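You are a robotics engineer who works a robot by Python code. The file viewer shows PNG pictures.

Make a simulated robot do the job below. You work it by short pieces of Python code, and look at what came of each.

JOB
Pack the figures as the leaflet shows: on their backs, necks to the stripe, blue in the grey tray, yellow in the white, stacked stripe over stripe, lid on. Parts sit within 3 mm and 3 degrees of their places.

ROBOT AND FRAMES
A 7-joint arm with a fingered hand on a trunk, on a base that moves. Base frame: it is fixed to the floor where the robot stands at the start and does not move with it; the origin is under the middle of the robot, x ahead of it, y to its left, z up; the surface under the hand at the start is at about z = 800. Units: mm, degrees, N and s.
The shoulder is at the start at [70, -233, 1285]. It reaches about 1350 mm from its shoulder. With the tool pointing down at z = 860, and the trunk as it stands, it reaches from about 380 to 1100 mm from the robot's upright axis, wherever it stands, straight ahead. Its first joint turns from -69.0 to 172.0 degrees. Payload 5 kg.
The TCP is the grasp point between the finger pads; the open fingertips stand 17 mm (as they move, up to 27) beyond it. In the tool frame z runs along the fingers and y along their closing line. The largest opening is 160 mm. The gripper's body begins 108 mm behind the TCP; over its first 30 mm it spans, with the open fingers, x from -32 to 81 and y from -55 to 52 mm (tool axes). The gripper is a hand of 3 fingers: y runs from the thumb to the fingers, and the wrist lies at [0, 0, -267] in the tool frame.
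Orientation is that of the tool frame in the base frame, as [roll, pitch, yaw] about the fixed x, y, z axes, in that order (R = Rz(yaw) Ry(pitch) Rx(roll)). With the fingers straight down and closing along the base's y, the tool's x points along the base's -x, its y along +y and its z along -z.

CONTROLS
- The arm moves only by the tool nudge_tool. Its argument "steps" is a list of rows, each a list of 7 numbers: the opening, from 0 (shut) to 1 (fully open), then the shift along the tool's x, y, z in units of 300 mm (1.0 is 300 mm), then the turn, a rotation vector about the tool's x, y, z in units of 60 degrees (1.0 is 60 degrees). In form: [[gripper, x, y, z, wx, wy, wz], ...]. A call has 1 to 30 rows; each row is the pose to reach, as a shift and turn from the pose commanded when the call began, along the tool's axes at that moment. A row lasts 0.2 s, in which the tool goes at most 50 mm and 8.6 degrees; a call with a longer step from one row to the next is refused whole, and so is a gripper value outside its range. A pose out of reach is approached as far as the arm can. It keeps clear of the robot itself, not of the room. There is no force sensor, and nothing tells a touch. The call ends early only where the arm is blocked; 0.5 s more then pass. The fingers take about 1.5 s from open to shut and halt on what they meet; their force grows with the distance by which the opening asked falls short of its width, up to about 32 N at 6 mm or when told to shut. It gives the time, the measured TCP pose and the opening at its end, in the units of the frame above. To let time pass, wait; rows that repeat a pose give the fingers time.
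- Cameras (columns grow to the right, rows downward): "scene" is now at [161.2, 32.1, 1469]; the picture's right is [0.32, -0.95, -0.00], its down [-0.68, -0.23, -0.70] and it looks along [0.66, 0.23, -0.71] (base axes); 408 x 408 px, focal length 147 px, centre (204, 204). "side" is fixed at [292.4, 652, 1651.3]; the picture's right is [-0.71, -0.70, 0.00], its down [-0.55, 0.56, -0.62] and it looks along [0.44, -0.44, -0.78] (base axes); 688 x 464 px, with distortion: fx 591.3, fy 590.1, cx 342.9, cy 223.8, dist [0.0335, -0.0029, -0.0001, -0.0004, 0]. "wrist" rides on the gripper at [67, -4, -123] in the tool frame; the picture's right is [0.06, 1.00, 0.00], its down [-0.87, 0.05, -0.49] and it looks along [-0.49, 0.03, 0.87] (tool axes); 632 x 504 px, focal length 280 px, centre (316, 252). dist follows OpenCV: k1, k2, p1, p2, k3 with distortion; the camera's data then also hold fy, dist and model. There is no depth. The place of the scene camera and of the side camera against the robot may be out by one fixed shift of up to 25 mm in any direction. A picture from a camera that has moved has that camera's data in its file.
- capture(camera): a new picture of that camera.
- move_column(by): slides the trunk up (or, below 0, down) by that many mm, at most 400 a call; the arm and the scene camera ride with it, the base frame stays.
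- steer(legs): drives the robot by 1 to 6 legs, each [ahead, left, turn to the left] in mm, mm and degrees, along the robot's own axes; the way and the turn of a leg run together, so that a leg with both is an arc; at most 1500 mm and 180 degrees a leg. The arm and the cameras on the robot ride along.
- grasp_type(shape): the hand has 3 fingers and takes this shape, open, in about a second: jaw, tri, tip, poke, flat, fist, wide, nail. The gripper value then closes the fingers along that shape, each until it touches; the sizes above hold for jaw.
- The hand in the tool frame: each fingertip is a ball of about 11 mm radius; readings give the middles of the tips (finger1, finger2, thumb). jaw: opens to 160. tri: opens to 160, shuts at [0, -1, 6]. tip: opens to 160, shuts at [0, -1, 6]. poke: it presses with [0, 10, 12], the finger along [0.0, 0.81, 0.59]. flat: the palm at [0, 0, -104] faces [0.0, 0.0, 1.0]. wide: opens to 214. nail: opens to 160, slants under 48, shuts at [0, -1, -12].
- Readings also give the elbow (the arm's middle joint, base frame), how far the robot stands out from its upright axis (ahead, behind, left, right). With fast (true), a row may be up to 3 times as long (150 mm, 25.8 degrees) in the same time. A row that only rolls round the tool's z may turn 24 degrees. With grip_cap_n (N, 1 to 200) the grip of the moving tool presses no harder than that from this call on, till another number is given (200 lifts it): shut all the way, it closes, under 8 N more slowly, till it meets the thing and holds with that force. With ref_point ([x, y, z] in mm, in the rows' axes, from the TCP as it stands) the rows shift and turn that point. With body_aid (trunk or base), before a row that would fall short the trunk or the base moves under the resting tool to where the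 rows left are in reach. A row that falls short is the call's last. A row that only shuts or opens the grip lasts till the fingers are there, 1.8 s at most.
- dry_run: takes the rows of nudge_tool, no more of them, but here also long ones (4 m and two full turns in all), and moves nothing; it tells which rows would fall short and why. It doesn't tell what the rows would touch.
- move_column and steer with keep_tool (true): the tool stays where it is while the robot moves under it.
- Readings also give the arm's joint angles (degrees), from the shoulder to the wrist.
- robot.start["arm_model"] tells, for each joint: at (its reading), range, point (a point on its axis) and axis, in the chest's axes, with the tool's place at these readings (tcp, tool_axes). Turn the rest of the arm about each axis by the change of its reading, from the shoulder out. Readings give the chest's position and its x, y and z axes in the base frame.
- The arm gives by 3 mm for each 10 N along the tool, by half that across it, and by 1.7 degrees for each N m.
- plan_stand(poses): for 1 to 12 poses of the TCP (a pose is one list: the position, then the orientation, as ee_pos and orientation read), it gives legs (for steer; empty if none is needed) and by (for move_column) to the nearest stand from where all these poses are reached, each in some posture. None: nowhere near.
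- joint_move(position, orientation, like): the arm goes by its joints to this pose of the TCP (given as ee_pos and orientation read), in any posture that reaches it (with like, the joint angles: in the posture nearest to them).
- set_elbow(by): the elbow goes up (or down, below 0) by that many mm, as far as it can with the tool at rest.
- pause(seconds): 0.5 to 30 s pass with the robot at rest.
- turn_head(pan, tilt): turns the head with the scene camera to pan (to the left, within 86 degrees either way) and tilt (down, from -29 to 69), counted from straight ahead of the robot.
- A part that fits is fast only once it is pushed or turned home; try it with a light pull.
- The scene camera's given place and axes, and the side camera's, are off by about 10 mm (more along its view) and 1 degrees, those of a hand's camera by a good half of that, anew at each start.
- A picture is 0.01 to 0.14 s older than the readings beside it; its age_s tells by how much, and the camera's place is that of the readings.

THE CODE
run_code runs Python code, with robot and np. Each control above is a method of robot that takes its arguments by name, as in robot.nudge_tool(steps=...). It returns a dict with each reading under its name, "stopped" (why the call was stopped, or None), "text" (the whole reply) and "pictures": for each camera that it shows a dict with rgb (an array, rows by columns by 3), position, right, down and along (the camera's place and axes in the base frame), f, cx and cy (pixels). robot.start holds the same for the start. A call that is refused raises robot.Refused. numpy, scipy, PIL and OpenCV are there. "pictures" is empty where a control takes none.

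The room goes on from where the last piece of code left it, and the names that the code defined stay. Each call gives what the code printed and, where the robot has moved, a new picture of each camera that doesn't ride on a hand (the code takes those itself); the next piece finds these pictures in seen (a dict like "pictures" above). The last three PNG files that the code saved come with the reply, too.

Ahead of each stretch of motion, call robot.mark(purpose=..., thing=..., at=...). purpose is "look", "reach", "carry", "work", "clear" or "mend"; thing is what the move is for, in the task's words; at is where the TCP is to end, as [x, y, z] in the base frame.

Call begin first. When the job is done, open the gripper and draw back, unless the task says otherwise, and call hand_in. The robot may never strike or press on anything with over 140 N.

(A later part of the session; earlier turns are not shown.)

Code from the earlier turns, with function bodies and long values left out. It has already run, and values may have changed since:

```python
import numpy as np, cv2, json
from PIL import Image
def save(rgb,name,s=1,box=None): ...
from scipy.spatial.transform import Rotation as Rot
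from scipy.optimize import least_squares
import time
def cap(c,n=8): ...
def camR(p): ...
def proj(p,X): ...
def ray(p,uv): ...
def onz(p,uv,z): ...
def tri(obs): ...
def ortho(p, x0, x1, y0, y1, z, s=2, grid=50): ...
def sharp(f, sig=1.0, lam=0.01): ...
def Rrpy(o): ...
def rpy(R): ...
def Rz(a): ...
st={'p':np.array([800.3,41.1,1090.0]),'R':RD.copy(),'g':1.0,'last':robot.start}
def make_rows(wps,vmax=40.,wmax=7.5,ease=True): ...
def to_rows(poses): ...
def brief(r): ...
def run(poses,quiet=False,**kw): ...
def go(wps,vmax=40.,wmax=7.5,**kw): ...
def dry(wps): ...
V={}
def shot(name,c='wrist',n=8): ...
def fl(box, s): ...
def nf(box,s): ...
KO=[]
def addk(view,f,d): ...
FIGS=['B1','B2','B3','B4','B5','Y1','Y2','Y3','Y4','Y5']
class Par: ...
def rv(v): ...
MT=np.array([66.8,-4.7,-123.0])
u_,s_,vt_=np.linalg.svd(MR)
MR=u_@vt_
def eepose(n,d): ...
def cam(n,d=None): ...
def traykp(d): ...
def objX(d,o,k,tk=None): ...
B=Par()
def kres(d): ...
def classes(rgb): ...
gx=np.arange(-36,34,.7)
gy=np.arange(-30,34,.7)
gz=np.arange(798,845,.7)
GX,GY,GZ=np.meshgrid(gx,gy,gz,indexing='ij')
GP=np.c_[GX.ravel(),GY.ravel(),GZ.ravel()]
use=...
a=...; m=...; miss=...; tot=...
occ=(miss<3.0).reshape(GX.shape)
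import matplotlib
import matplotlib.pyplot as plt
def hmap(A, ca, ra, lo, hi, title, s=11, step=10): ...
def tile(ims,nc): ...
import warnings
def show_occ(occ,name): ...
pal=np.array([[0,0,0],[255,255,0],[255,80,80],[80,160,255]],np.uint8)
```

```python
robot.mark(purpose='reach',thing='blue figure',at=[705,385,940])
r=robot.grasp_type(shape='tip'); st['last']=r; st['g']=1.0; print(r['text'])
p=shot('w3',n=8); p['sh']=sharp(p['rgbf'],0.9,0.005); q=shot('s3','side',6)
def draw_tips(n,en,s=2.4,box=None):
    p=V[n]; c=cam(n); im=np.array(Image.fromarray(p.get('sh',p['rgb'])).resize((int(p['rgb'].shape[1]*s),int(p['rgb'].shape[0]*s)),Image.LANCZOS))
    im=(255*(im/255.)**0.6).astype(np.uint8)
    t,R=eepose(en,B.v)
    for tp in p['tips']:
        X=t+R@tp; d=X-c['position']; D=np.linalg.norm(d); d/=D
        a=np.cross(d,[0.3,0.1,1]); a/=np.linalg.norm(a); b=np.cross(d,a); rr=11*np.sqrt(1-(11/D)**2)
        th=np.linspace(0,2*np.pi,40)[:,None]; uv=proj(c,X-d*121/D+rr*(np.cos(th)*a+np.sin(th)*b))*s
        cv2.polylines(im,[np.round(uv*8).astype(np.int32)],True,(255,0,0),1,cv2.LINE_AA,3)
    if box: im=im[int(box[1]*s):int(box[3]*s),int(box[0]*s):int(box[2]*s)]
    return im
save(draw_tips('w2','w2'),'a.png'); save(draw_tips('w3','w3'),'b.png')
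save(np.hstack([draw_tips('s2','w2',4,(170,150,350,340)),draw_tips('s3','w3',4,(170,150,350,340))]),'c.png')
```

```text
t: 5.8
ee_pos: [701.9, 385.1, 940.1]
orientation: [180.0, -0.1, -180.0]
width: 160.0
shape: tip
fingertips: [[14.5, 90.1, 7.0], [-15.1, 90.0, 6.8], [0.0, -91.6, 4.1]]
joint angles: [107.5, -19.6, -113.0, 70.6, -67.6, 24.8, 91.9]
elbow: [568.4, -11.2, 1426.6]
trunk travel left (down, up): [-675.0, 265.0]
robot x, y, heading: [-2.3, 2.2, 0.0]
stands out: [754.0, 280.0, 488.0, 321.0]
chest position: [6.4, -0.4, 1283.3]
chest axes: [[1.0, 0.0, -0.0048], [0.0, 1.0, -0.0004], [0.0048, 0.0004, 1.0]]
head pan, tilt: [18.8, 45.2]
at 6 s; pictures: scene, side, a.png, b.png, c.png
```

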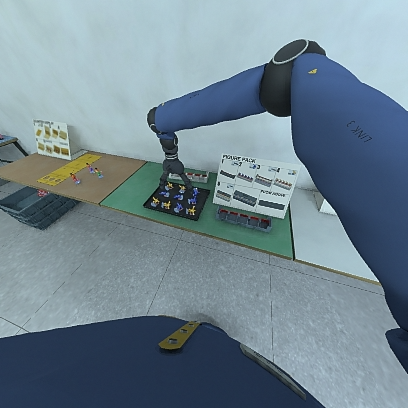

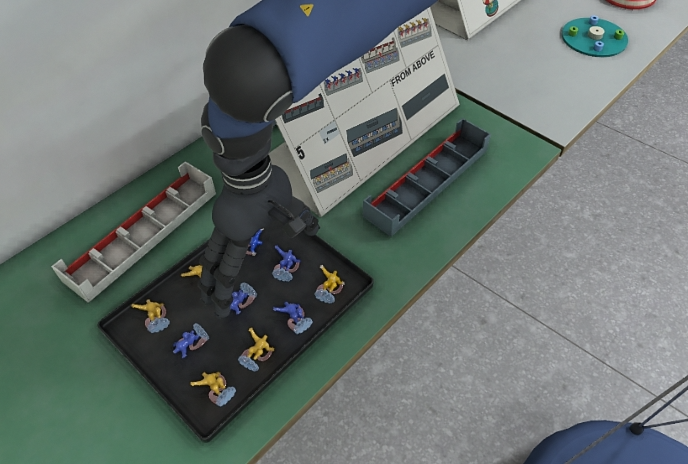

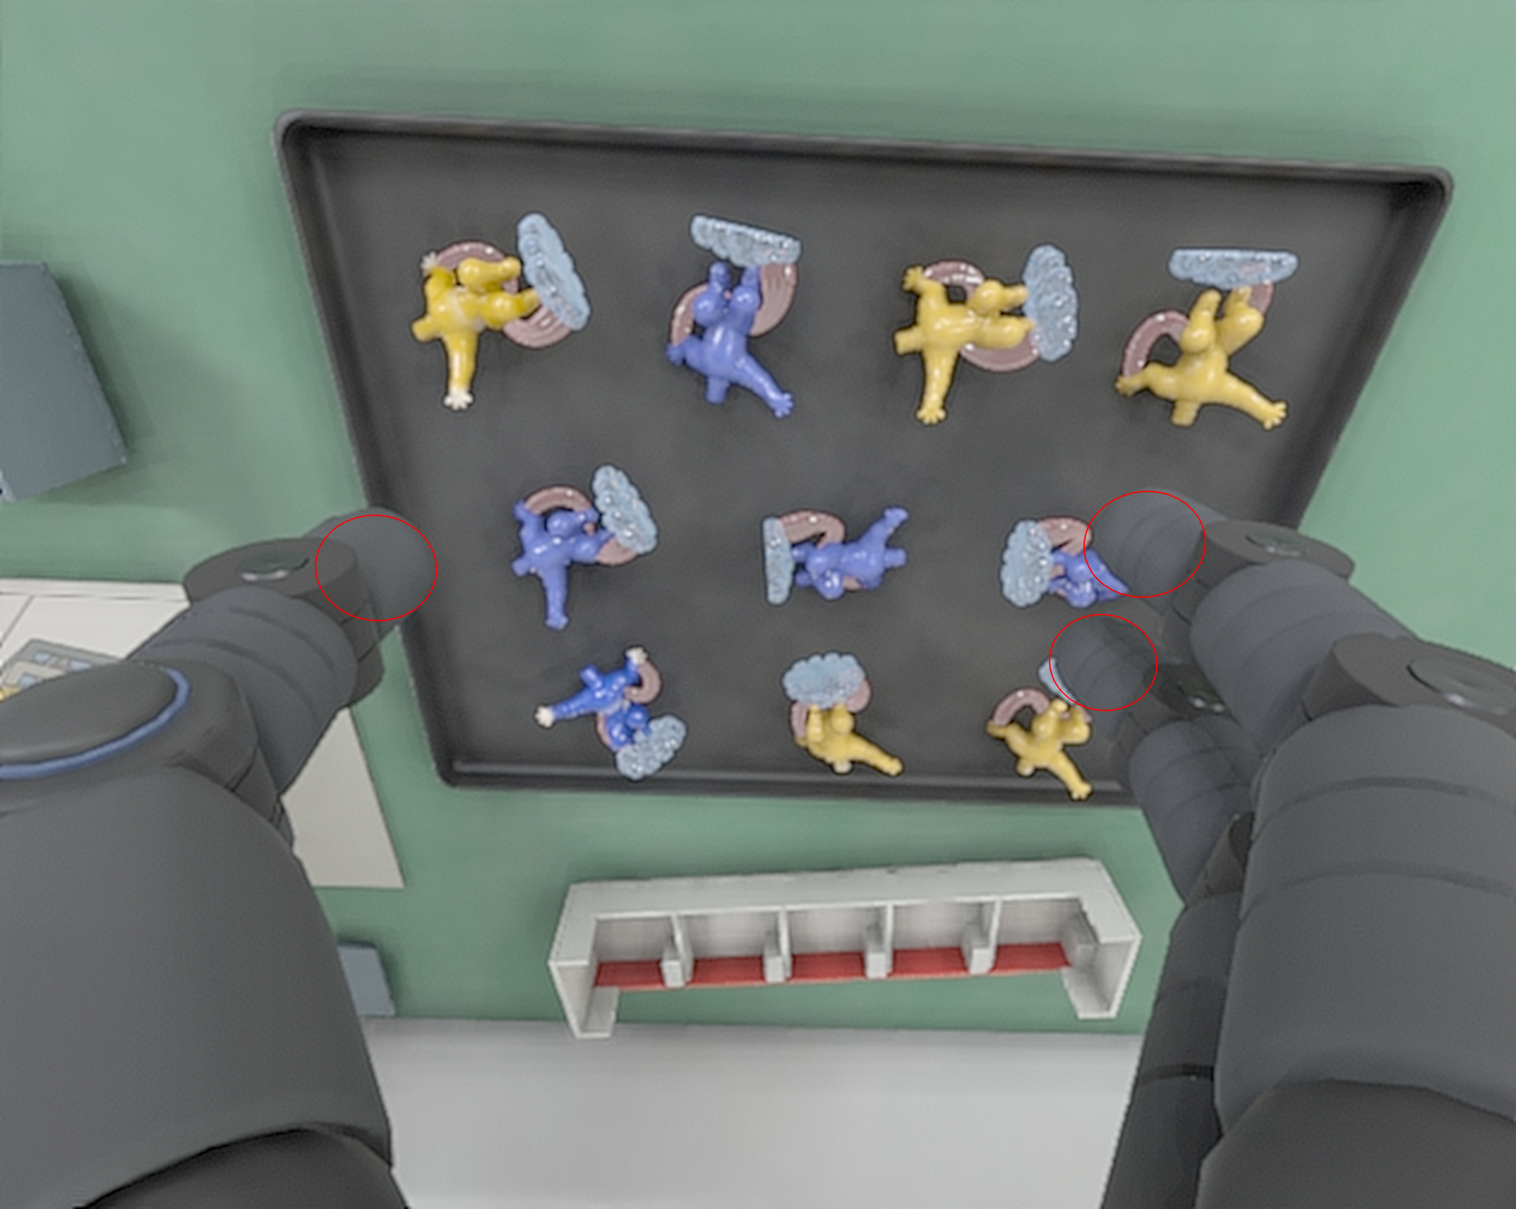

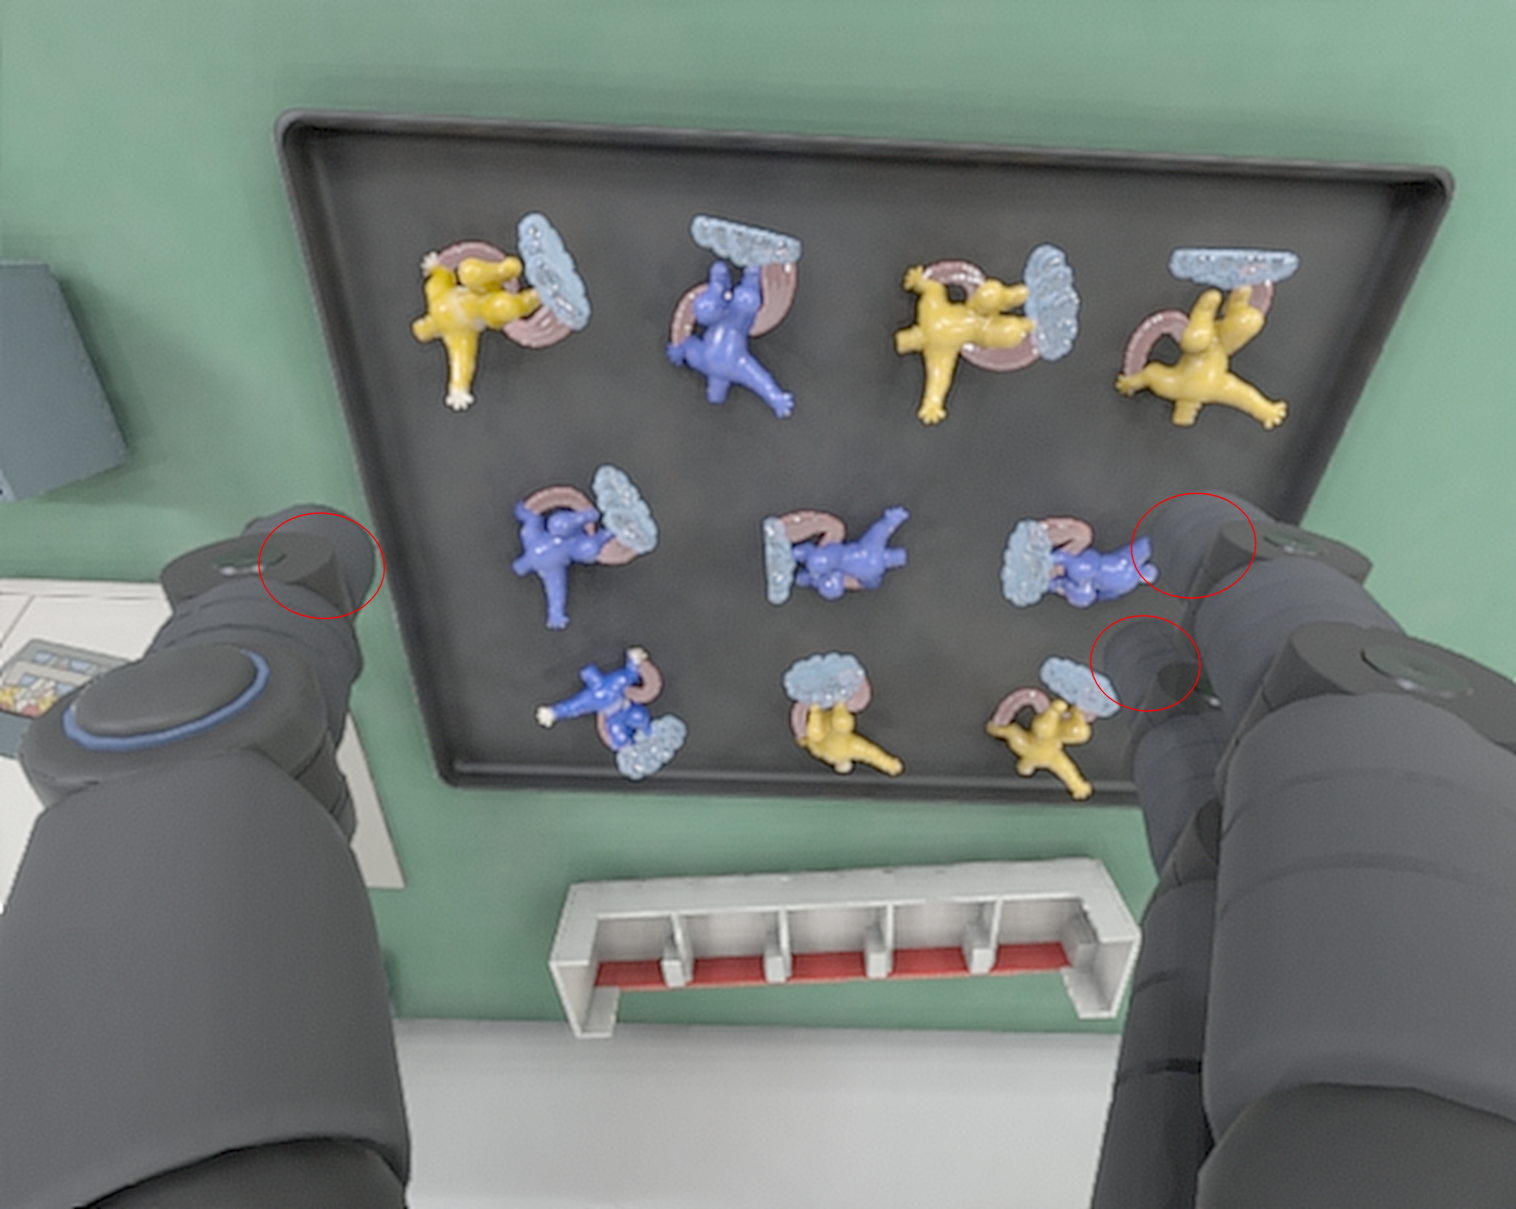

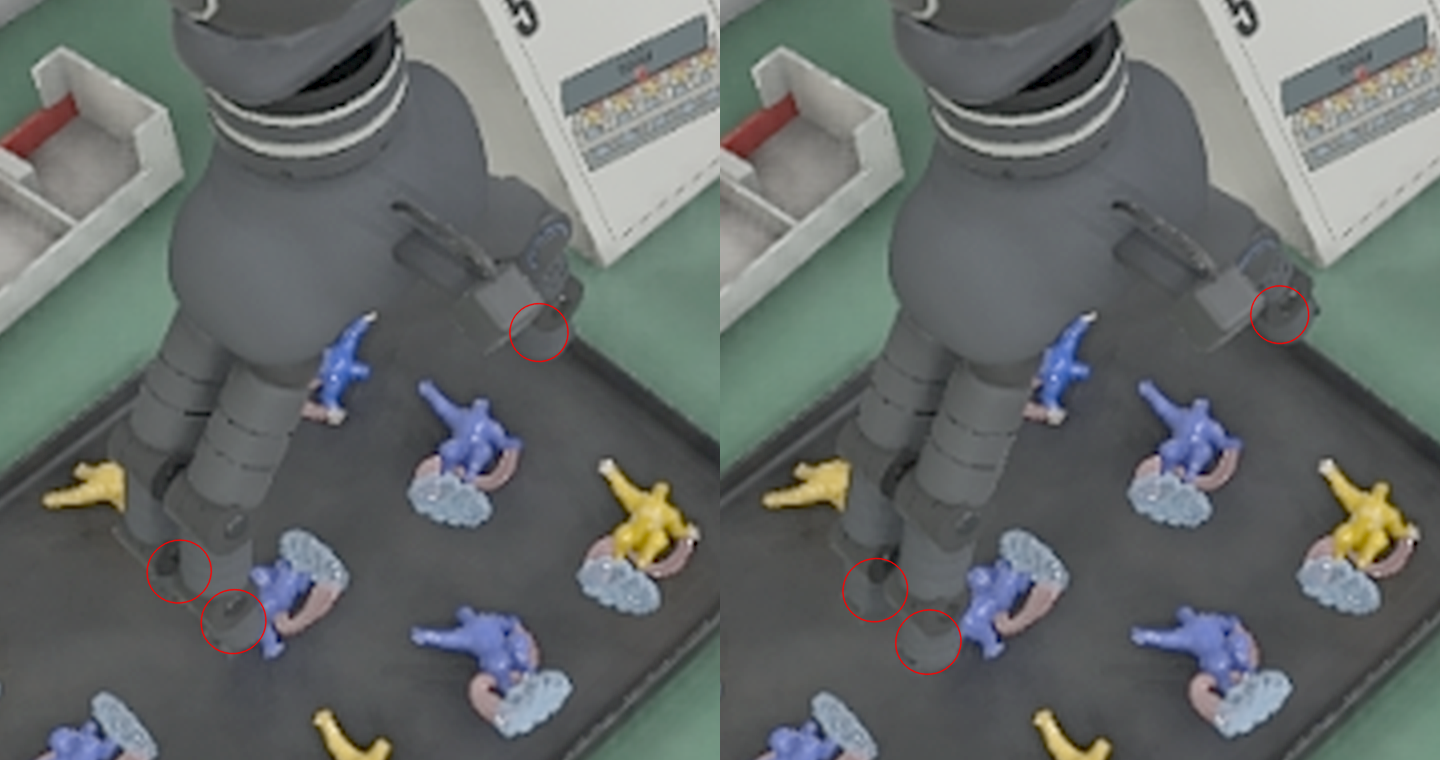

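```python
from scipy.ndimage import map_coordinates, gaussian_filter
Z0=822.7
J0=dict(nk0=(16,0,1.3,3),nk1=(23,0,1.6,2.7),ch=(11,0,2.3,6),wa=(3,0,2.3,5.3),pe=(-1,0,2.3,5.5),
 sR=(12,6,4.3,4),eR=(15,14,8.3,3),wR=(18,20,11.5,2),hR=(19.3,22.5,12.8,2.5),sL=(12,-6,0,4),eL=(11,-12,-5.7,3),wL=(14,-15.5,-9.5,2),hL=(15.3,-16.8,-11,2.3),
 pR=(-2,3,3.3,4.5),kR=(-9,4,10,4),aR=(-17,5,5,2.3),fR=(-18,5,9,2),pL=(-2,-3,2.3,4.5),kL=(-3,-8,9,4),aL=(-11,-6,3,2.3),fL=(-14,-6,6,2),
 r0=(13,-15,-11.7,2),r1=(5,-15.5,-12.7,2.5),r2=(-3,-13,-13,2.5),r3=(-6,-7,-12.7,2.5),r4=(-3,0,-11.7,2.5),r5=(0,6,-10.7,2.7),r6=(-3,11.5,-8.7,3),r7=(-11,13,-6,3.5),r8=(-20,11.5,-4,3.5),
 bc=(-24.5,0,0,4),br=(12,0,0,0))
JN=list(J0); JI={k:i for i,k in enumerate(JN)}; JA=np.array([J0[k] for k in JN],float); JA0=JA.copy()
SEG=[('nk0','nk1',4,0),('nk0','ch',2,0),('ch','wa',4,0),('wa','pe',3,0),('ch','sR',3,0),('sR','eR',5,0),('eR','wR',5,0),('wR','hR',3,0),('ch','sL',3,0),('sL','eL',5,0),('eL','wL',4,0),('wL','hL',2,0),('pR','kR',5,0),('kR','aR',6,0),('aR','fR',3,0),('pL','kL',5,0),('kL','aL',6,0),('aL','fL',3,0)]+[('r%d'%i,'r%d'%(i+1),5,1) for i in range(8)]
rows=[];CL=[];SN=[]
for a,b,n,c in SEG:
    for u in np.linspace(0,1,n):
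        m=np.zeros((4,JA.size))
        for j in range(4): m[j,JI[a]*4+j]=1-u; m[j,JI[b]*4+j]=u
        if not any(np.allclose(m,q) for q in rows): rows.append(m); CL.append(c); SN.append(a+'-'+b)
for rad,n in((1,28),(.55,12),(0,1)):
    for th in np.arange(n)*2*np.pi/n:
        m=np.zeros((4,JA.size))
        for j in range(4): m[j,JI['bc']*4+j]=1
        m[1,JI['br']*4]=rad*np.cos(th); m[2,JI['br']*4]=rad*np.sin(th); rows.append(m); CL.append(2); SN.append('base')
LM=np.array(rows); CL=np.array(CL); print(LM.shape)
def spheres(JA_=None): return LM@(JA if JA_ is None else JA_).ravel()
UP=3
def softlab(n):
    p=V[n]
    if 'sl' not in p:
        src=sharp(p['rgbf'],0.7,0.02) if n[0]=='w' else p['rgb']
        big=cv2.resize(src,None,fx=UP,fy=UP,interpolation=cv2.INTER_CUBIC)
        f=big.astype(np.float32); R,G,Bc=f[...,0],f[...,1],f[...,2]; mx=f.max(-1)
        loc=cv2.dilate(cv2.medianBlur(big.max(-1),5),np.ones((9,9),np.uint8)).astype(np.float32)
        fg=(mx>np.maximum(78,48+0.42*(np.minimum(loc,190)-48)))&~((G>R+12)&(G>Bc+6))
        blue=(Bc>G+28)&(G<R+22); yel=(G>Bc+25)&(R>G)
        pink=(R>G+10)&(R>Bc+6)&~yel; base=(Bc>R+10)&(G>R+8)&~blue
        lab=np.zeros(mx.shape,np.uint8); lab[fg]=4; lab[fg&(blue|yel)]=1; lab[fg&pink]=2; lab[fg&base]=3
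        p['sl']=lab
    return p['sl']
def figT(q): return Rz(q[2]),np.array([q[0],q[1],Z0])
def instance(n,R,t,step=1.0,occl=None):
    c=cam(n); S_=spheres(); uv=proj(c,S_[:,:3]@R.T+t); sc=c['f']/((t-c['position'])@c['along'])
    lo=np.maximum(uv.min(0)-8*sc,1); hi=np.minimum(uv.max(0)+8*sc,np.array(V[n]['rgb'].shape[1::-1])-1)
    U,Vv=np.meshgrid(np.arange(lo[0],hi[0],step),np.arange(lo[1],hi[1],step)); px=np.c_[U.ravel(),Vv.ravel()]
    lab=softlab(n); x0,y0=np.maximum((lo*UP).astype(int)-9,0); x1,y1=(hi*UP).astype(int)+9; sub=lab[y0:y1,x0:x1]
    T=np.stack([map_coordinates(gaussian_filter((sub==k).astype(np.float32),UP*0.55),[px[:,1]*UP-.5-y0,px[:,0]*UP-.5-x0],order=1,mode='nearest') for k in(1,2,3,4)],1)
    return dict(n=n,px=px,T=T,sig=0.36/sc,shape=U.shape,w=np.ones(len(px)) if occl is None else occl(px))
def render(I,c,C,r,jac=False):
    D=ray(c,I['px']); E=C-c['position']; tt=D@E.T; dist=np.sqrt(np.maximum((E*E).sum(1)[None]-tt*tt,1e-6)); sd=dist-r[None]
    N=len(D); al=np.zeros((N,3)); dep=np.zeros((N,3)); ks=np.zeros((N,3),int); ar=np.arange(N)
    front=tt-np.sqrt(np.maximum(r[None]**2-dist**2,0))+np.where(sd>0,1000+sd*100,0)
    for k in range(3):
        ii=np.where(CL==k)[0]; j=ii[np.argmin(sd[:,ii],1)]; ks[:,k]=j; al[:,k]=1/(1+np.exp(np.clip(sd[ar,j]/I['sig'],-30,30)))
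        fr=front[:,ii].min(1); dep[:,k]=np.where(fr<900,fr,tt[ar,j])
    Fm=(dep[:,None,:]<dep[:,:,None]).astype(float) # Fm[n,k,j]: j in front of k
    trn=np.prod(1-Fm*al[:,None,:],2); Wt=al*trn
    tot=Wt.sum(1); T=I['T']; unk=T[:,3]
    res=np.c_[(Wt-T[:,:3])*(0.6*(1-unk))[:,None],tot-T.sum(1)]*I['w'][:,None]
    if not jac: return res,Wt
    dW=-Wt[:,:,None]*Fm/np.maximum(1-al[:,None,:],1e-9)+np.eye(3)[None]*trn[:,:,None]
    dres=np.concatenate([dW*(0.6*(1-unk))[:,None,None],dW.sum(1)[:,None,:]],1)*I['w'][:,None,None]
    dres=dres*(-al*(1-al)/I['sig'])[:,None,:]   # wrt sd of class
    g=np.stack([np.c_[(E[ks[:,k]]-D*tt[ar,ks[:,k]][:,None])/dist[ar,ks[:,k]][:,None],-np.ones(N)] for k in range(3)],1) # N,3,4
    return res,dres,g,ks
FP={f:B.v[f].copy() for f in FIGS}
use={'w0':['B4','Y3','B5','Y5'],'w1':['B1','B2','B3','B4','B5','Y2','Y3'],'w2':['B1','B3','B4','B5','Y1','Y2','Y3','Y5'],'w3':['Y4'],'s0':FIGS}
B.add('e_w3',B.v['e_w2'].copy(),np.array([.5,.5,.5,.07,.07,.07]),np.zeros(6))
INS=[(f,instance(n,*figT(FP[f]),step=1.0 if n!='s0' else 0.8)) for n,fs in use.items() for f in fs]
def fit_shape(iters=10):
    global JA
    nS=JA.size; nP=nS+3*len(FIGS)+2*len(INS)
    off=np.zeros((len(INS),2))
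    for it in range(iters):
        H=np.zeros((nP,nP)); b=np.zeros(nP); cost=0; S_=spheres()
        for ii,(f,I) in enumerate(INS):
            R,t=figT(FP[f]); c=cam(I['n']); Bm=np.array([c['right'],c['down']]).T
            C=S_[:,:3]@R.T+t+Bm@off[ii]
            res,dres,g,ks=render(I,c,C,S_[:,3],True); cost+=(res**2).sum()
            act=np.abs(dres).max((1,2))>1e-3; res,dres,g,ks=res[act],dres[act],g[act],ks[act]
            Jm=0
            for k in range(3):
                gl=np.c_[g[:,k,:3]@R,g[:,k,3]]; js=np.einsum('nj,njp->np',gl,LM[ks[:,k]])
                rel=C[ks[:,k]]-t; jp=np.c_[g[:,k,0],g[:,k,1],np.radians(1)*(rel[:,0]*g[:,k,1]-rel[:,1]*g[:,k,0]),g[:,k,:3]@Bm]
                Jm=Jm+dres[:,:,k,None]*np.c_[js,jp][:,None,:]
            Jm=Jm.reshape(-1,nS+5); idx=np.r_[np.arange(nS),nS+3*FIGS.index(f)+np.arange(3),nS+3*len(FIGS)+2*ii+np.arange(2)]
            H[np.ix_(idx,idx)]+=Jm.T@Jm; b[idx]+=Jm.T@res.ravel()
        pw=np.r_[np.full(nS,0.15),np.full(3*len(FIGS),1.0),np.full(2*len(INS),15.)]
        pw[JI['bc']*4:JI['bc']*4+2]=1e4; pw[JI['nk1']*4+1]=1e4
        dx0=np.r_[(JA-JA0).ravel(),np.concatenate([FP[f]-B.v[f] for f in FIGS]),off.ravel()]
        dx=-np.linalg.solve(H+np.diag(pw)+np.eye(nP)*1.5,b+pw*dx0)
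        JA=JA+dx[:nS].reshape(JA.shape); JA[:-1,3]=np.maximum(JA[:-1,3],1.0)
        for i,f in enumerate(FIGS): FP[f]=FP[f]+dx[nS+3*i:nS+3*i+3]
        off+=dx[nS+3*len(FIGS):].reshape(-1,2)
        if it%4==0 or it==iters-1: print(it,cost,np.abs(dx).max())
    return off
t0=time.time(); off=fit_shape(20); print(time.time()-t0)
for k in JN: print(k,JA[JI[k]])
print(FP, np.abs(off).max())
def overlay(n,R,t,s=8,half=42,extra=None,gam=0.8):
    c=cam(n); S_=spheres(); C=S_[:,:3]@R.T+t; ctr=proj(c,t)[0]; sc=c['f']/((t-c['position'])@c['along']); h=half*sc; N=int(2*half*s*.6)
    u=np.linspace(-h,h,N); sg=-1 if n[0]=='w' else 1
    U,Vv=np.meshgrid(ctr[0]+sg*u,ctr[1]+sg*u); p=V[n]
    if 'sh' not in p: p['sh']=sharp(p['rgbf'],0.9,0.005) if n[0]=='w' else sharp(p['rgbf'],0.6,0.03)
    im=cv2.remap(p['sh'],(U-.5).astype(np.float32),(Vv-.5).astype(np.float32),cv2.INTER_CUBIC); im=(255*(im/255.)**gam).astype(np.uint8)
    I=dict(px=np.c_[U.ravel(),Vv.ravel()],T=np.zeros((N*N,4)),sig=.05,w=np.ones(N*N)); _,Wt=render(I,c,C,S_[:,3])
    for k,col in enumerate([(255,255,255),(255,0,0),(0,255,0)]):
        cs,_=cv2.findContours((Wt[:,k].reshape(N,N)>.5).astype(np.uint8),cv2.RETR_LIST,cv2.CHAIN_APPROX_NONE); cv2.drawContours(im,cs,-1,col,1)
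    if extra is not None:
        for ln in extra:
            q=(proj(c,ln)-ctr)*sg/h*(N-1)/2+(N-1)/2; cv2.polylines(im,[np.round(q*8).astype(np.int32)],False,(0,255,255),1,cv2.LINE_AA,3)
    return im
save(tile([overlay(n,*figT(FP[f])) for n,f in [('w2','B1'),('w2','Y1'),('w2','Y2'),('w2','Y3'),('w2','B3'),('w2','B4'),('w2','B5'),('w2','Y5'),('w0','Y5'),('w1','B2'),('w0','Y3'),('s0','B1')]],4),'a.png')
```

```text
(130, 4, 128)
0 4666.865242263542 1.4548727973494442
4 1611.8706504394547 0.3960926157886865
8 1593.3273572414853 0.18532154000942663
12 1582.9981508226147 0.1721869329044791
16 1577.5440127896413 0.13559253206254923
19 1576.2912899449143 0.09116411329414288
38.937928438186646
nk0 [15.49 -0.13  1.27  3.91]
nk1 [22.82 -0.    1.57  3.03]
ch [10.73 -0.24  2.57  7.68]
wa [ 2.86 -0.55  2.46  6.47]
pe [-0.82  0.48  2.52  5.59]
sR [12.34  6.77  3.71  4.52]
eR [14.52 13.78  7.6   3.31]
wR [18.2  19.87 11.15  2.64]
hR [18.94 22.   12.62  3.39]
sL [12.17 -7.78 -0.69  4.48]
eL [ 10.33 -12.45  -5.37   2.88]
wL [ 14.16 -15.75  -9.17   2.31]
hL [ 14.75 -16.61 -11.53   2.98]
pR [-2.6   2.5   2.88  5.68]
kR [-8.09  3.67  9.51  4.79]
aR [-18.3    4.43  -0.48   2.01]
fR [-17.8    3.37   6.57   1.07]
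pL [-2.77 -4.49  3.46  5.68]
kL [-3.35 -8.15  6.96  4.69]
aL [-10.08  -5.66   2.5    3.05]
fL [-14.25  -6.15   4.26   2.72]
r0 [  9.46 -16.05 -11.49   2.99]
r1 [  2.57 -15.9  -12.47   3.21]
r2 [ -3.54 -13.02 -12.86   3.13]
r3 [ -6.54  -6.8  -13.46   2.94]
r4 [ -2.63  -0.2  -13.26   3.17]
r5 [  0.53   7.87 -11.54   2.59]
r6 [-4.4  12.33 -6.94  3.39]
r7 [-10.74  13.97  -4.37   4.34]
r8 [-17.25  12.36  -3.96   5.4 ]
bc [-24.5    0.    -1.02   3.94]
br [13.02  0.    0.    0.  ]
{'B1': array([662.54, 372.86,  -9.17]), 'B2': array([743.94, 518.72,  89.35]), 'B3': array([745.72, 419.2 ,  96.62]), 'B4': array([744.02, 314.82, -58.71]), 'B5': array([ 825.55,  330.51, -148.11]), 'Y1': array([659.9 , 533.07,   2.02]), 'Y2': array([657.7 , 453.45, -73.27]), 'Y3': array([661.22, 293.39, -66.25]), 'Y4': array([824.68, 526.03, -16.02]), 'Y5': array([828.18, 426.93,  16.37])} 0.18286390757336654
at 6 s; pictures: a.png
```

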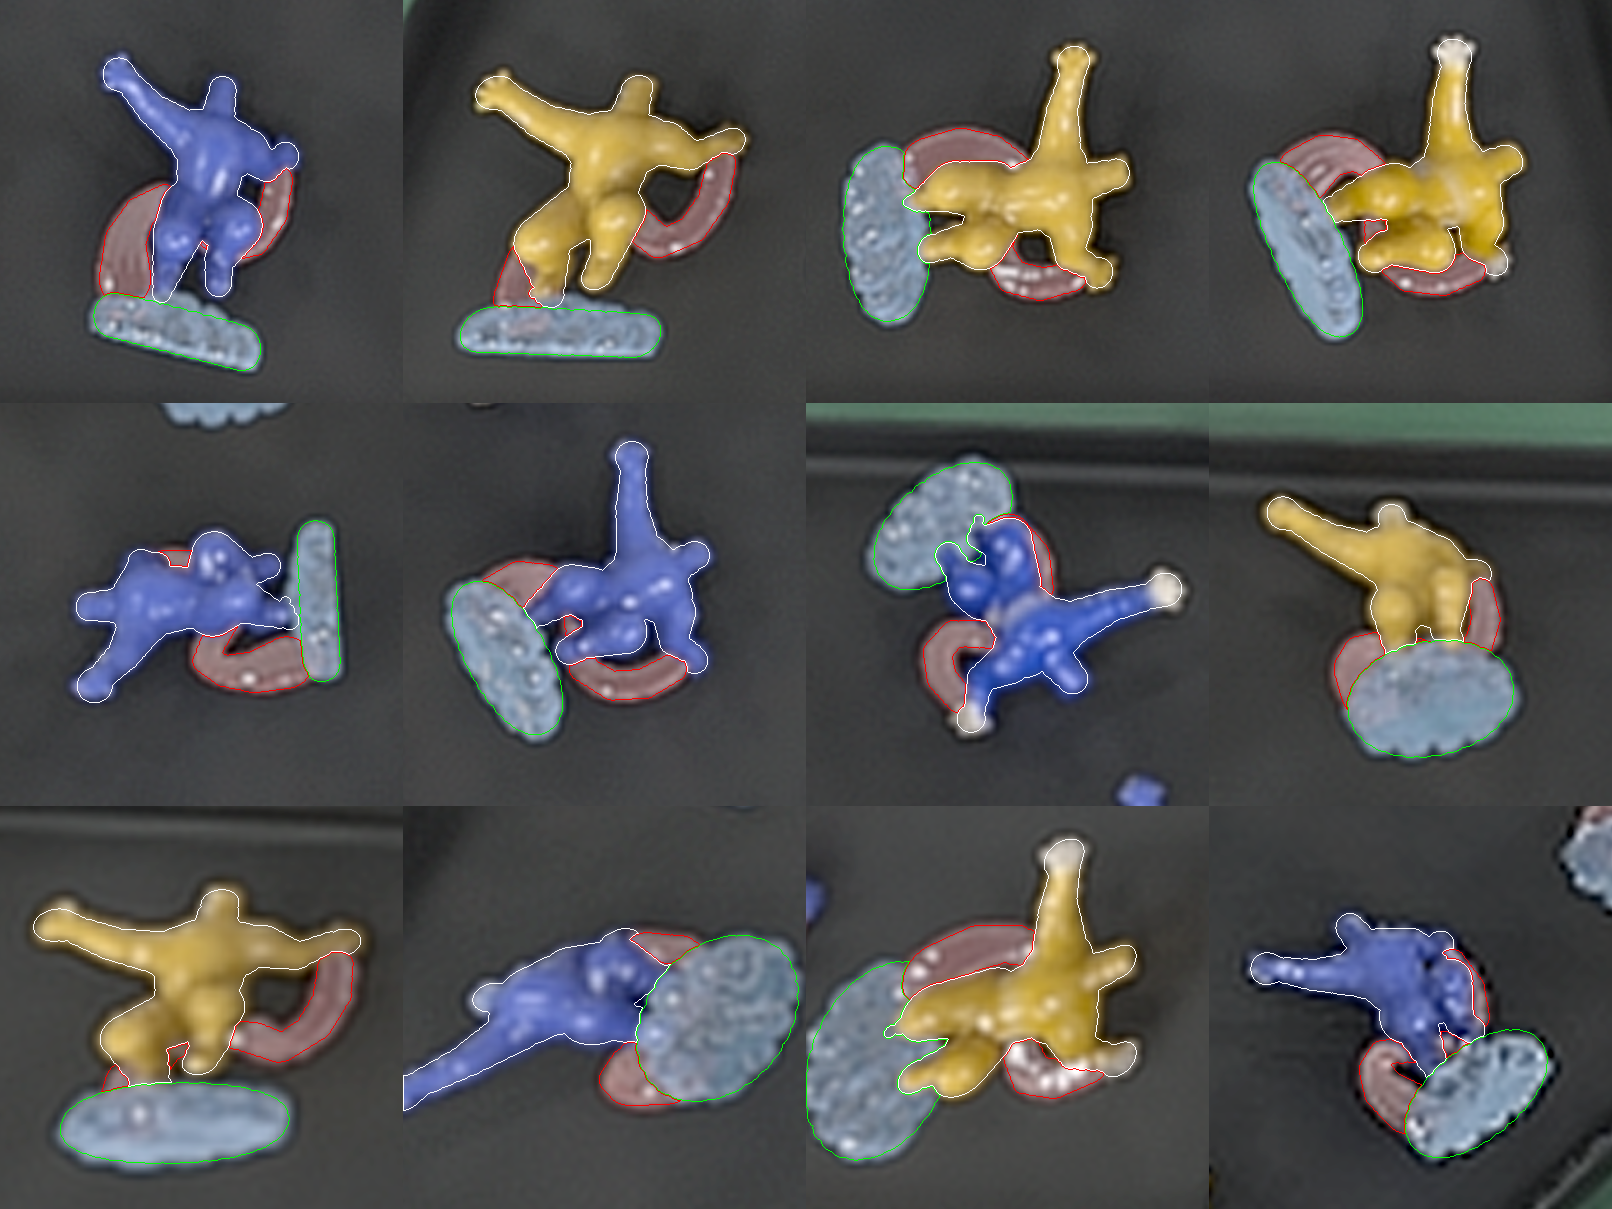

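```python
def trayT(o,d=None):
    q=(B.v if d is None else d)[o]; return Rz(q[3]),q[:3]
def onplane(c,uv,R,t,axis,val):
    o=R.T@(c['position']-t); D=ray(c,uv)@R; s=(val-o[axis])/D[:,axis]; return o+D*s[:,None]
L,Wd,H,h,tw,a_,bl,bw,bh=B.v['tray']
f=fl((145,60),6); print('floor at stripe wall',onplane(cam('w2'),[f(*x) for x in[(340,304),(620,295),(860,281),(1110,271),(1345,259)]],*trayT('W'),0,Wd-tw-0.3))
f=fl((145,135),10); print(onplane(cam('w1'),[f(*x) for x in[(330,352),(700,335),(1020,318)]],*trayT('W'),0,Wd-tw-0.3))
print('leaflet BL',tri([(cam('s0'),(321.7,216)),(cam('w0'),(431,145.5)),(cam('w1'),fl((0,0),2.4)(771,747))]))
print('leaflet back L',tri([(cam('s0'),(252,165.3)),(cam('w2'),fl((0,0),2.4)(1113,322))]))
print('leaflet TL',tri([(cam('s0'),(249,62)),(cam('w1'),fl((0,0),2.4)(802,3))]))
print('lid NL',tri([(cam('s0'),(246,144)),(cam('w2'),fl((0,0),2.4)(1140,262))]))
print('lid FL',tri([(cam('s0'),(223.5,128)),(cam('w2'),fl((0,0),2.4)(1121,193))]))
def tray_lines(dims=None):
    L,Wd,H,h,t,a,bl,bw,bh=B.v['tray'] if dims is None else dims; pit=(2*L-t)/5; ls=[]
    for sy in(1,-1):
        ls.append([(Wd,sy*(L-a),H),(Wd,sy*L,H),(-Wd,sy*L,H),(-Wd,sy*(L-a),H),(-Wd+t,sy*(L-a),H),(-Wd+t,sy*(L-t),H),(Wd-t,sy*(L-t),H),(Wd-t,sy*(L-a),H),(Wd,sy*(L-a),H)])
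        for sx in(1,-1): ls.append([(sx*Wd,sy*L,0),(sx*Wd,sy*L,H)]); ls.append([(sx*Wd,sy*(L-a),h),(sx*Wd,sy*(L-a),H)])
    ls.append([(Wd,L,0),(Wd,-L,0),(-Wd,-L,0),(-Wd,L,0),(Wd,L,0)])
    for sx in(1,-1):
        for x in(Wd,Wd-t): ls.append([(sx*x,L-a,h),(sx*x,a-L,h)])
    for i in range(1,5):
        for e in(-t/2,t/2): ls.append([(-Wd+t,L-t/2-i*pit+e,h),(Wd-t,L-t/2-i*pit+e,h)])
    for i in range(5):
        y=L-t-i*pit; ls.append([(Wd-t,y,bh),(Wd-t-bl,y,bh),(Wd-t-bl,y-bw,bh),(Wd-t,y-bw,bh)])
    return [np.array(l,float) for l in ls]
def draw(n,lines,box,s,col=(0,255,255),gam=0.8,flip=None):
    p=V[n]; c=cam(n)
    if 'sh' not in p: p['sh']=sharp(p['rgbf'],0.9,0.005) if n[0]=='w' else sharp(p['rgbf'],0.6,0.03)
    flip=(n[0]=='w') if flip is None else flip; im=p['sh'][::-1,::-1] if flip else p['sh']; Hh,Ww=im.shape[:2]
    im=im[box[1]:box[3],box[0]:box[2]]; im=np.array(Image.fromarray(np.ascontiguousarray(im)).resize((int(im.shape[1]*s),int(im.shape[0]*s)),Image.LANCZOS)); im=(255*(im/255.)**gam).astype(np.uint8)
    for l in lines:
        uv=proj(c,l)
        if flip: uv=np.array([Ww,Hh])-uv
        cv2.polylines(im,[np.round(((uv-box[:2])*s-.5)*8).astype(np.int32)],False,col,1,cv2.LINE_AA,3)
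    return im
def tl(o): R,t=trayT(o); return [l@R.T+t for l in tray_lines()]
V['w23']=dict(V['w2']); 
save(draw('w2',tl('W'),(145,60,415,160),6),'a.png'); save(draw('w0',tl('G'),(190,390,510,504),5,gam=.6),'b.png')
save(np.hstack([draw('w3',tl('G'),(540,270,632,420),6,gam=.6),draw('s0',tl('G'),(350,100,505,250),6,gam=.6)]),'c.png')
```

```text
floor at stripe wall [[  30.4   116.81    3.73]
 [  30.4    51.22    2.98]
 [  30.4    -5.86    3.93]
 [  30.4   -65.67    3.76]
 [  30.4  -122.34    4.26]]
[[  30.4     0.43    4.68]
 [  30.4   -61.09    4.34]
 [  30.4  -114.87    4.57]]
leaflet BL (array([780.83, 196.35, 811.29]), [array([-0.1,  0.1]), array([ 0.1, -0.3]), array([-0.2,  0.2])])
leaflet back L (array([973.58, 199.  , 805.72]), [array([-0.2,  0.1]), array([-0.4, -0. ])])
leaflet TL (array([ 931.29,  198.18, 1069.47]), [array([-0.1,  0.7]), array([-1. ,  1.7])])
lid NL (array([1025.49,  172.29,  808.53]), [array([-1. ,  0.5]), array([-1.8, -0. ])])
lid FL (array([1090.85,  174.49,  812.32]), [array([-0.2,  0.1]), array([-0.4,  0. ])])
at 6 s; pictures: a.png, b.png, c.png
```

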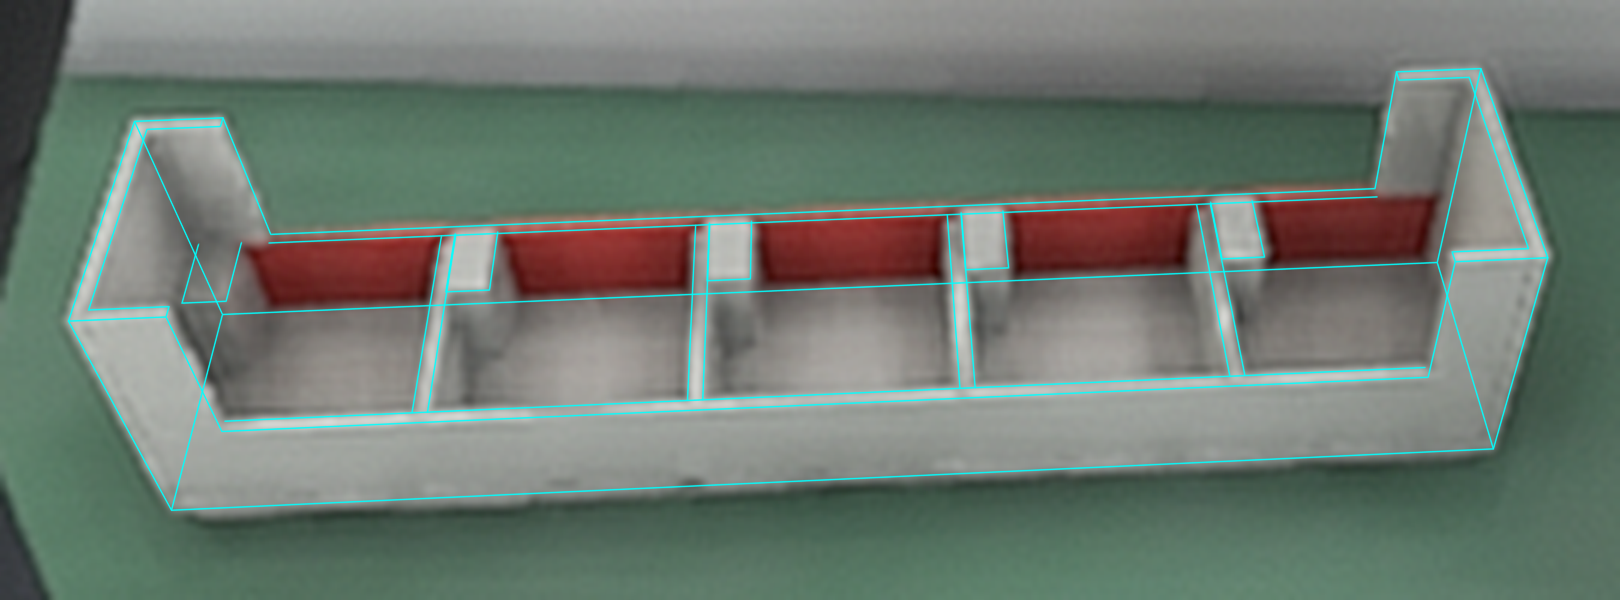

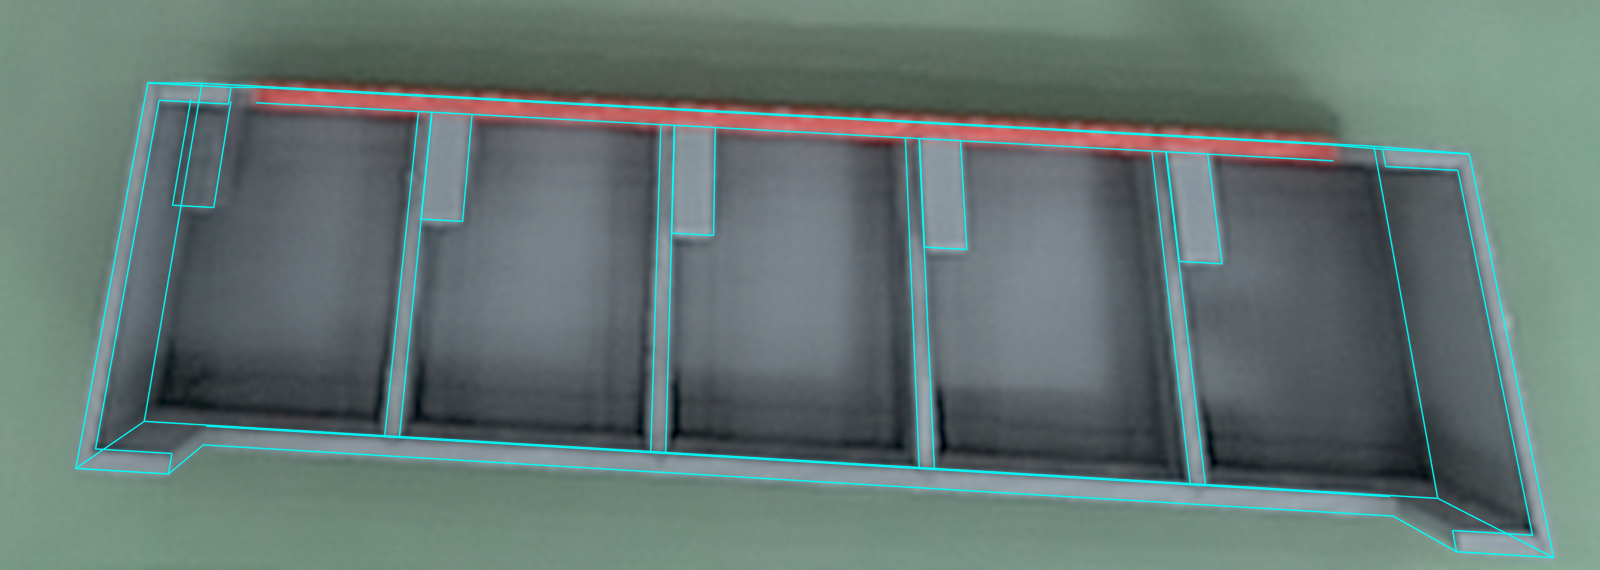

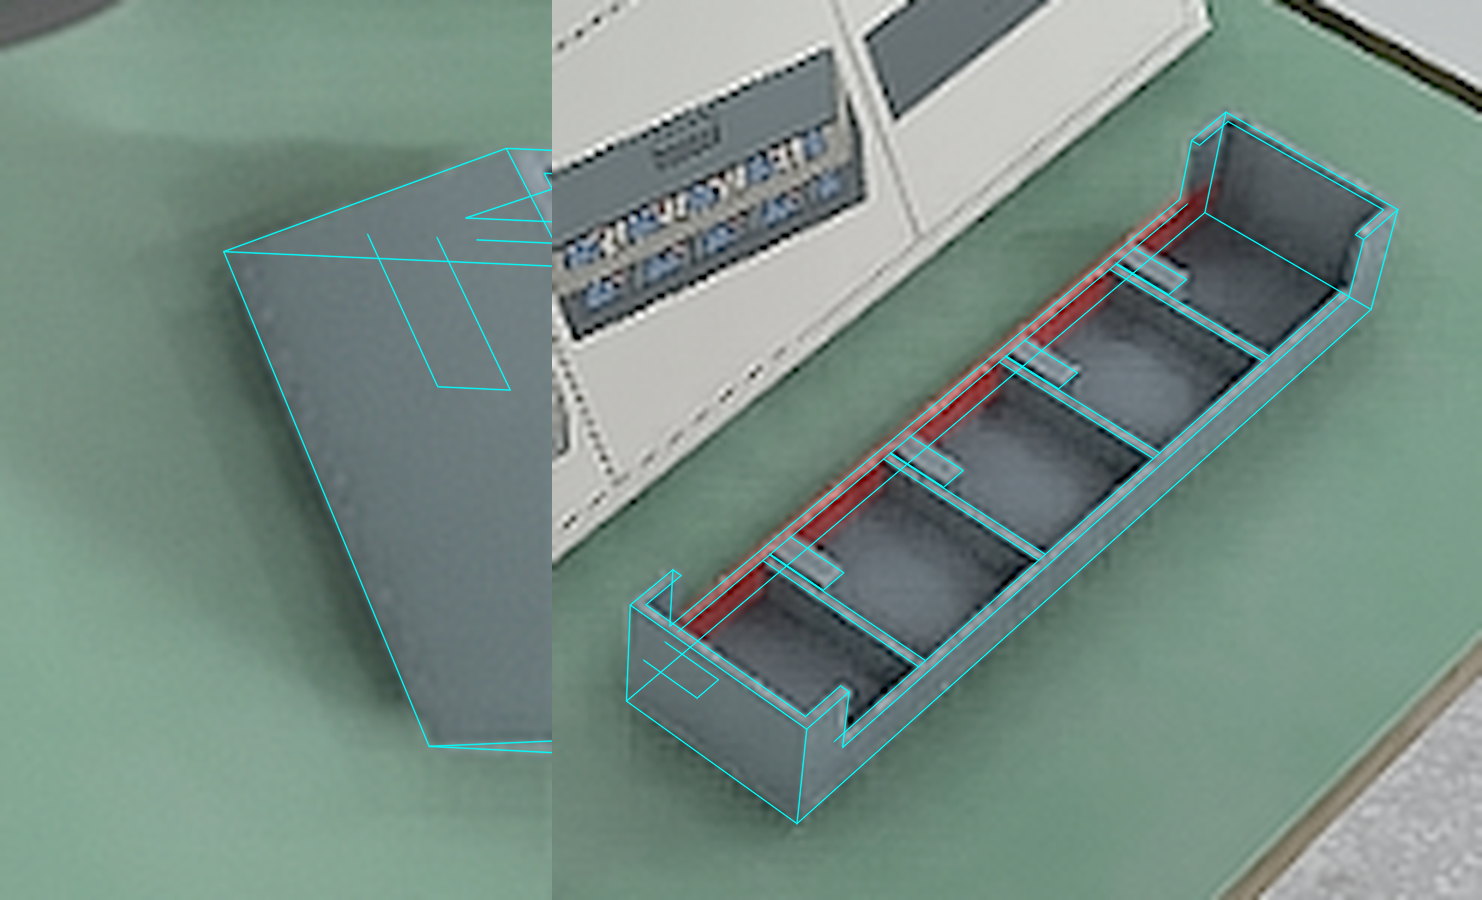

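```python
BL=tri([(cam('s0'),(321.7,216)),(cam('w0'),(431,145.5)),(cam('w1'),fl((0,0),2.4)(771,747))])[0]
BR,res=tri([(cam('s0'),(459.8,104.5)),(cam('w0'),(117,130.8))]); print(BR,res)
TR=tri([(cam('s0'),(249,62)),(cam('w1'),fl((0,0),2.4)(802,3))])[0]
BR[2]=BL[2]
eu=(BR-BL)/np.linalg.norm(BR-BL); ev=TR-BL; ev-=eu*(ev@eu); Hl=np.linalg.norm(ev); ev/=Hl; print(eu,ev,Hl,np.linalg.norm(BR-BL))
def leaf(n,u0,u1,v0,v1,s,src=None):
    U,Vv=np.meshgrid(np.arange(u0,u1,1/s),np.arange(v1,v0,-1/s)); X=BL+U.reshape(-1,1)*eu+Vv.reshape(-1,1)*ev
    uv=(proj(cam(n),X)-.5).astype(np.float32); p=V[n]
    return cv2.remap(p['sh'] if src is None else src,uv[:,0].reshape(U.shape),uv[:,1].reshape(U.shape),cv2.INTER_LANCZOS4)
save(leaf('w0',0,430,0,305,3.6),'a.png')
save(leaf('w0',110,320,150,230,8),'b.png')
```

```text
[ 788.87 -225.41  808.86] [array([-0.2,  0.1]), array([-0.4, -0.2])]
[ 0.02 -1.    0.  ] [0.5  0.01 0.86] 298.8302998937411 421.8347858760151
at 6 s; pictures: a.png, b.png
```

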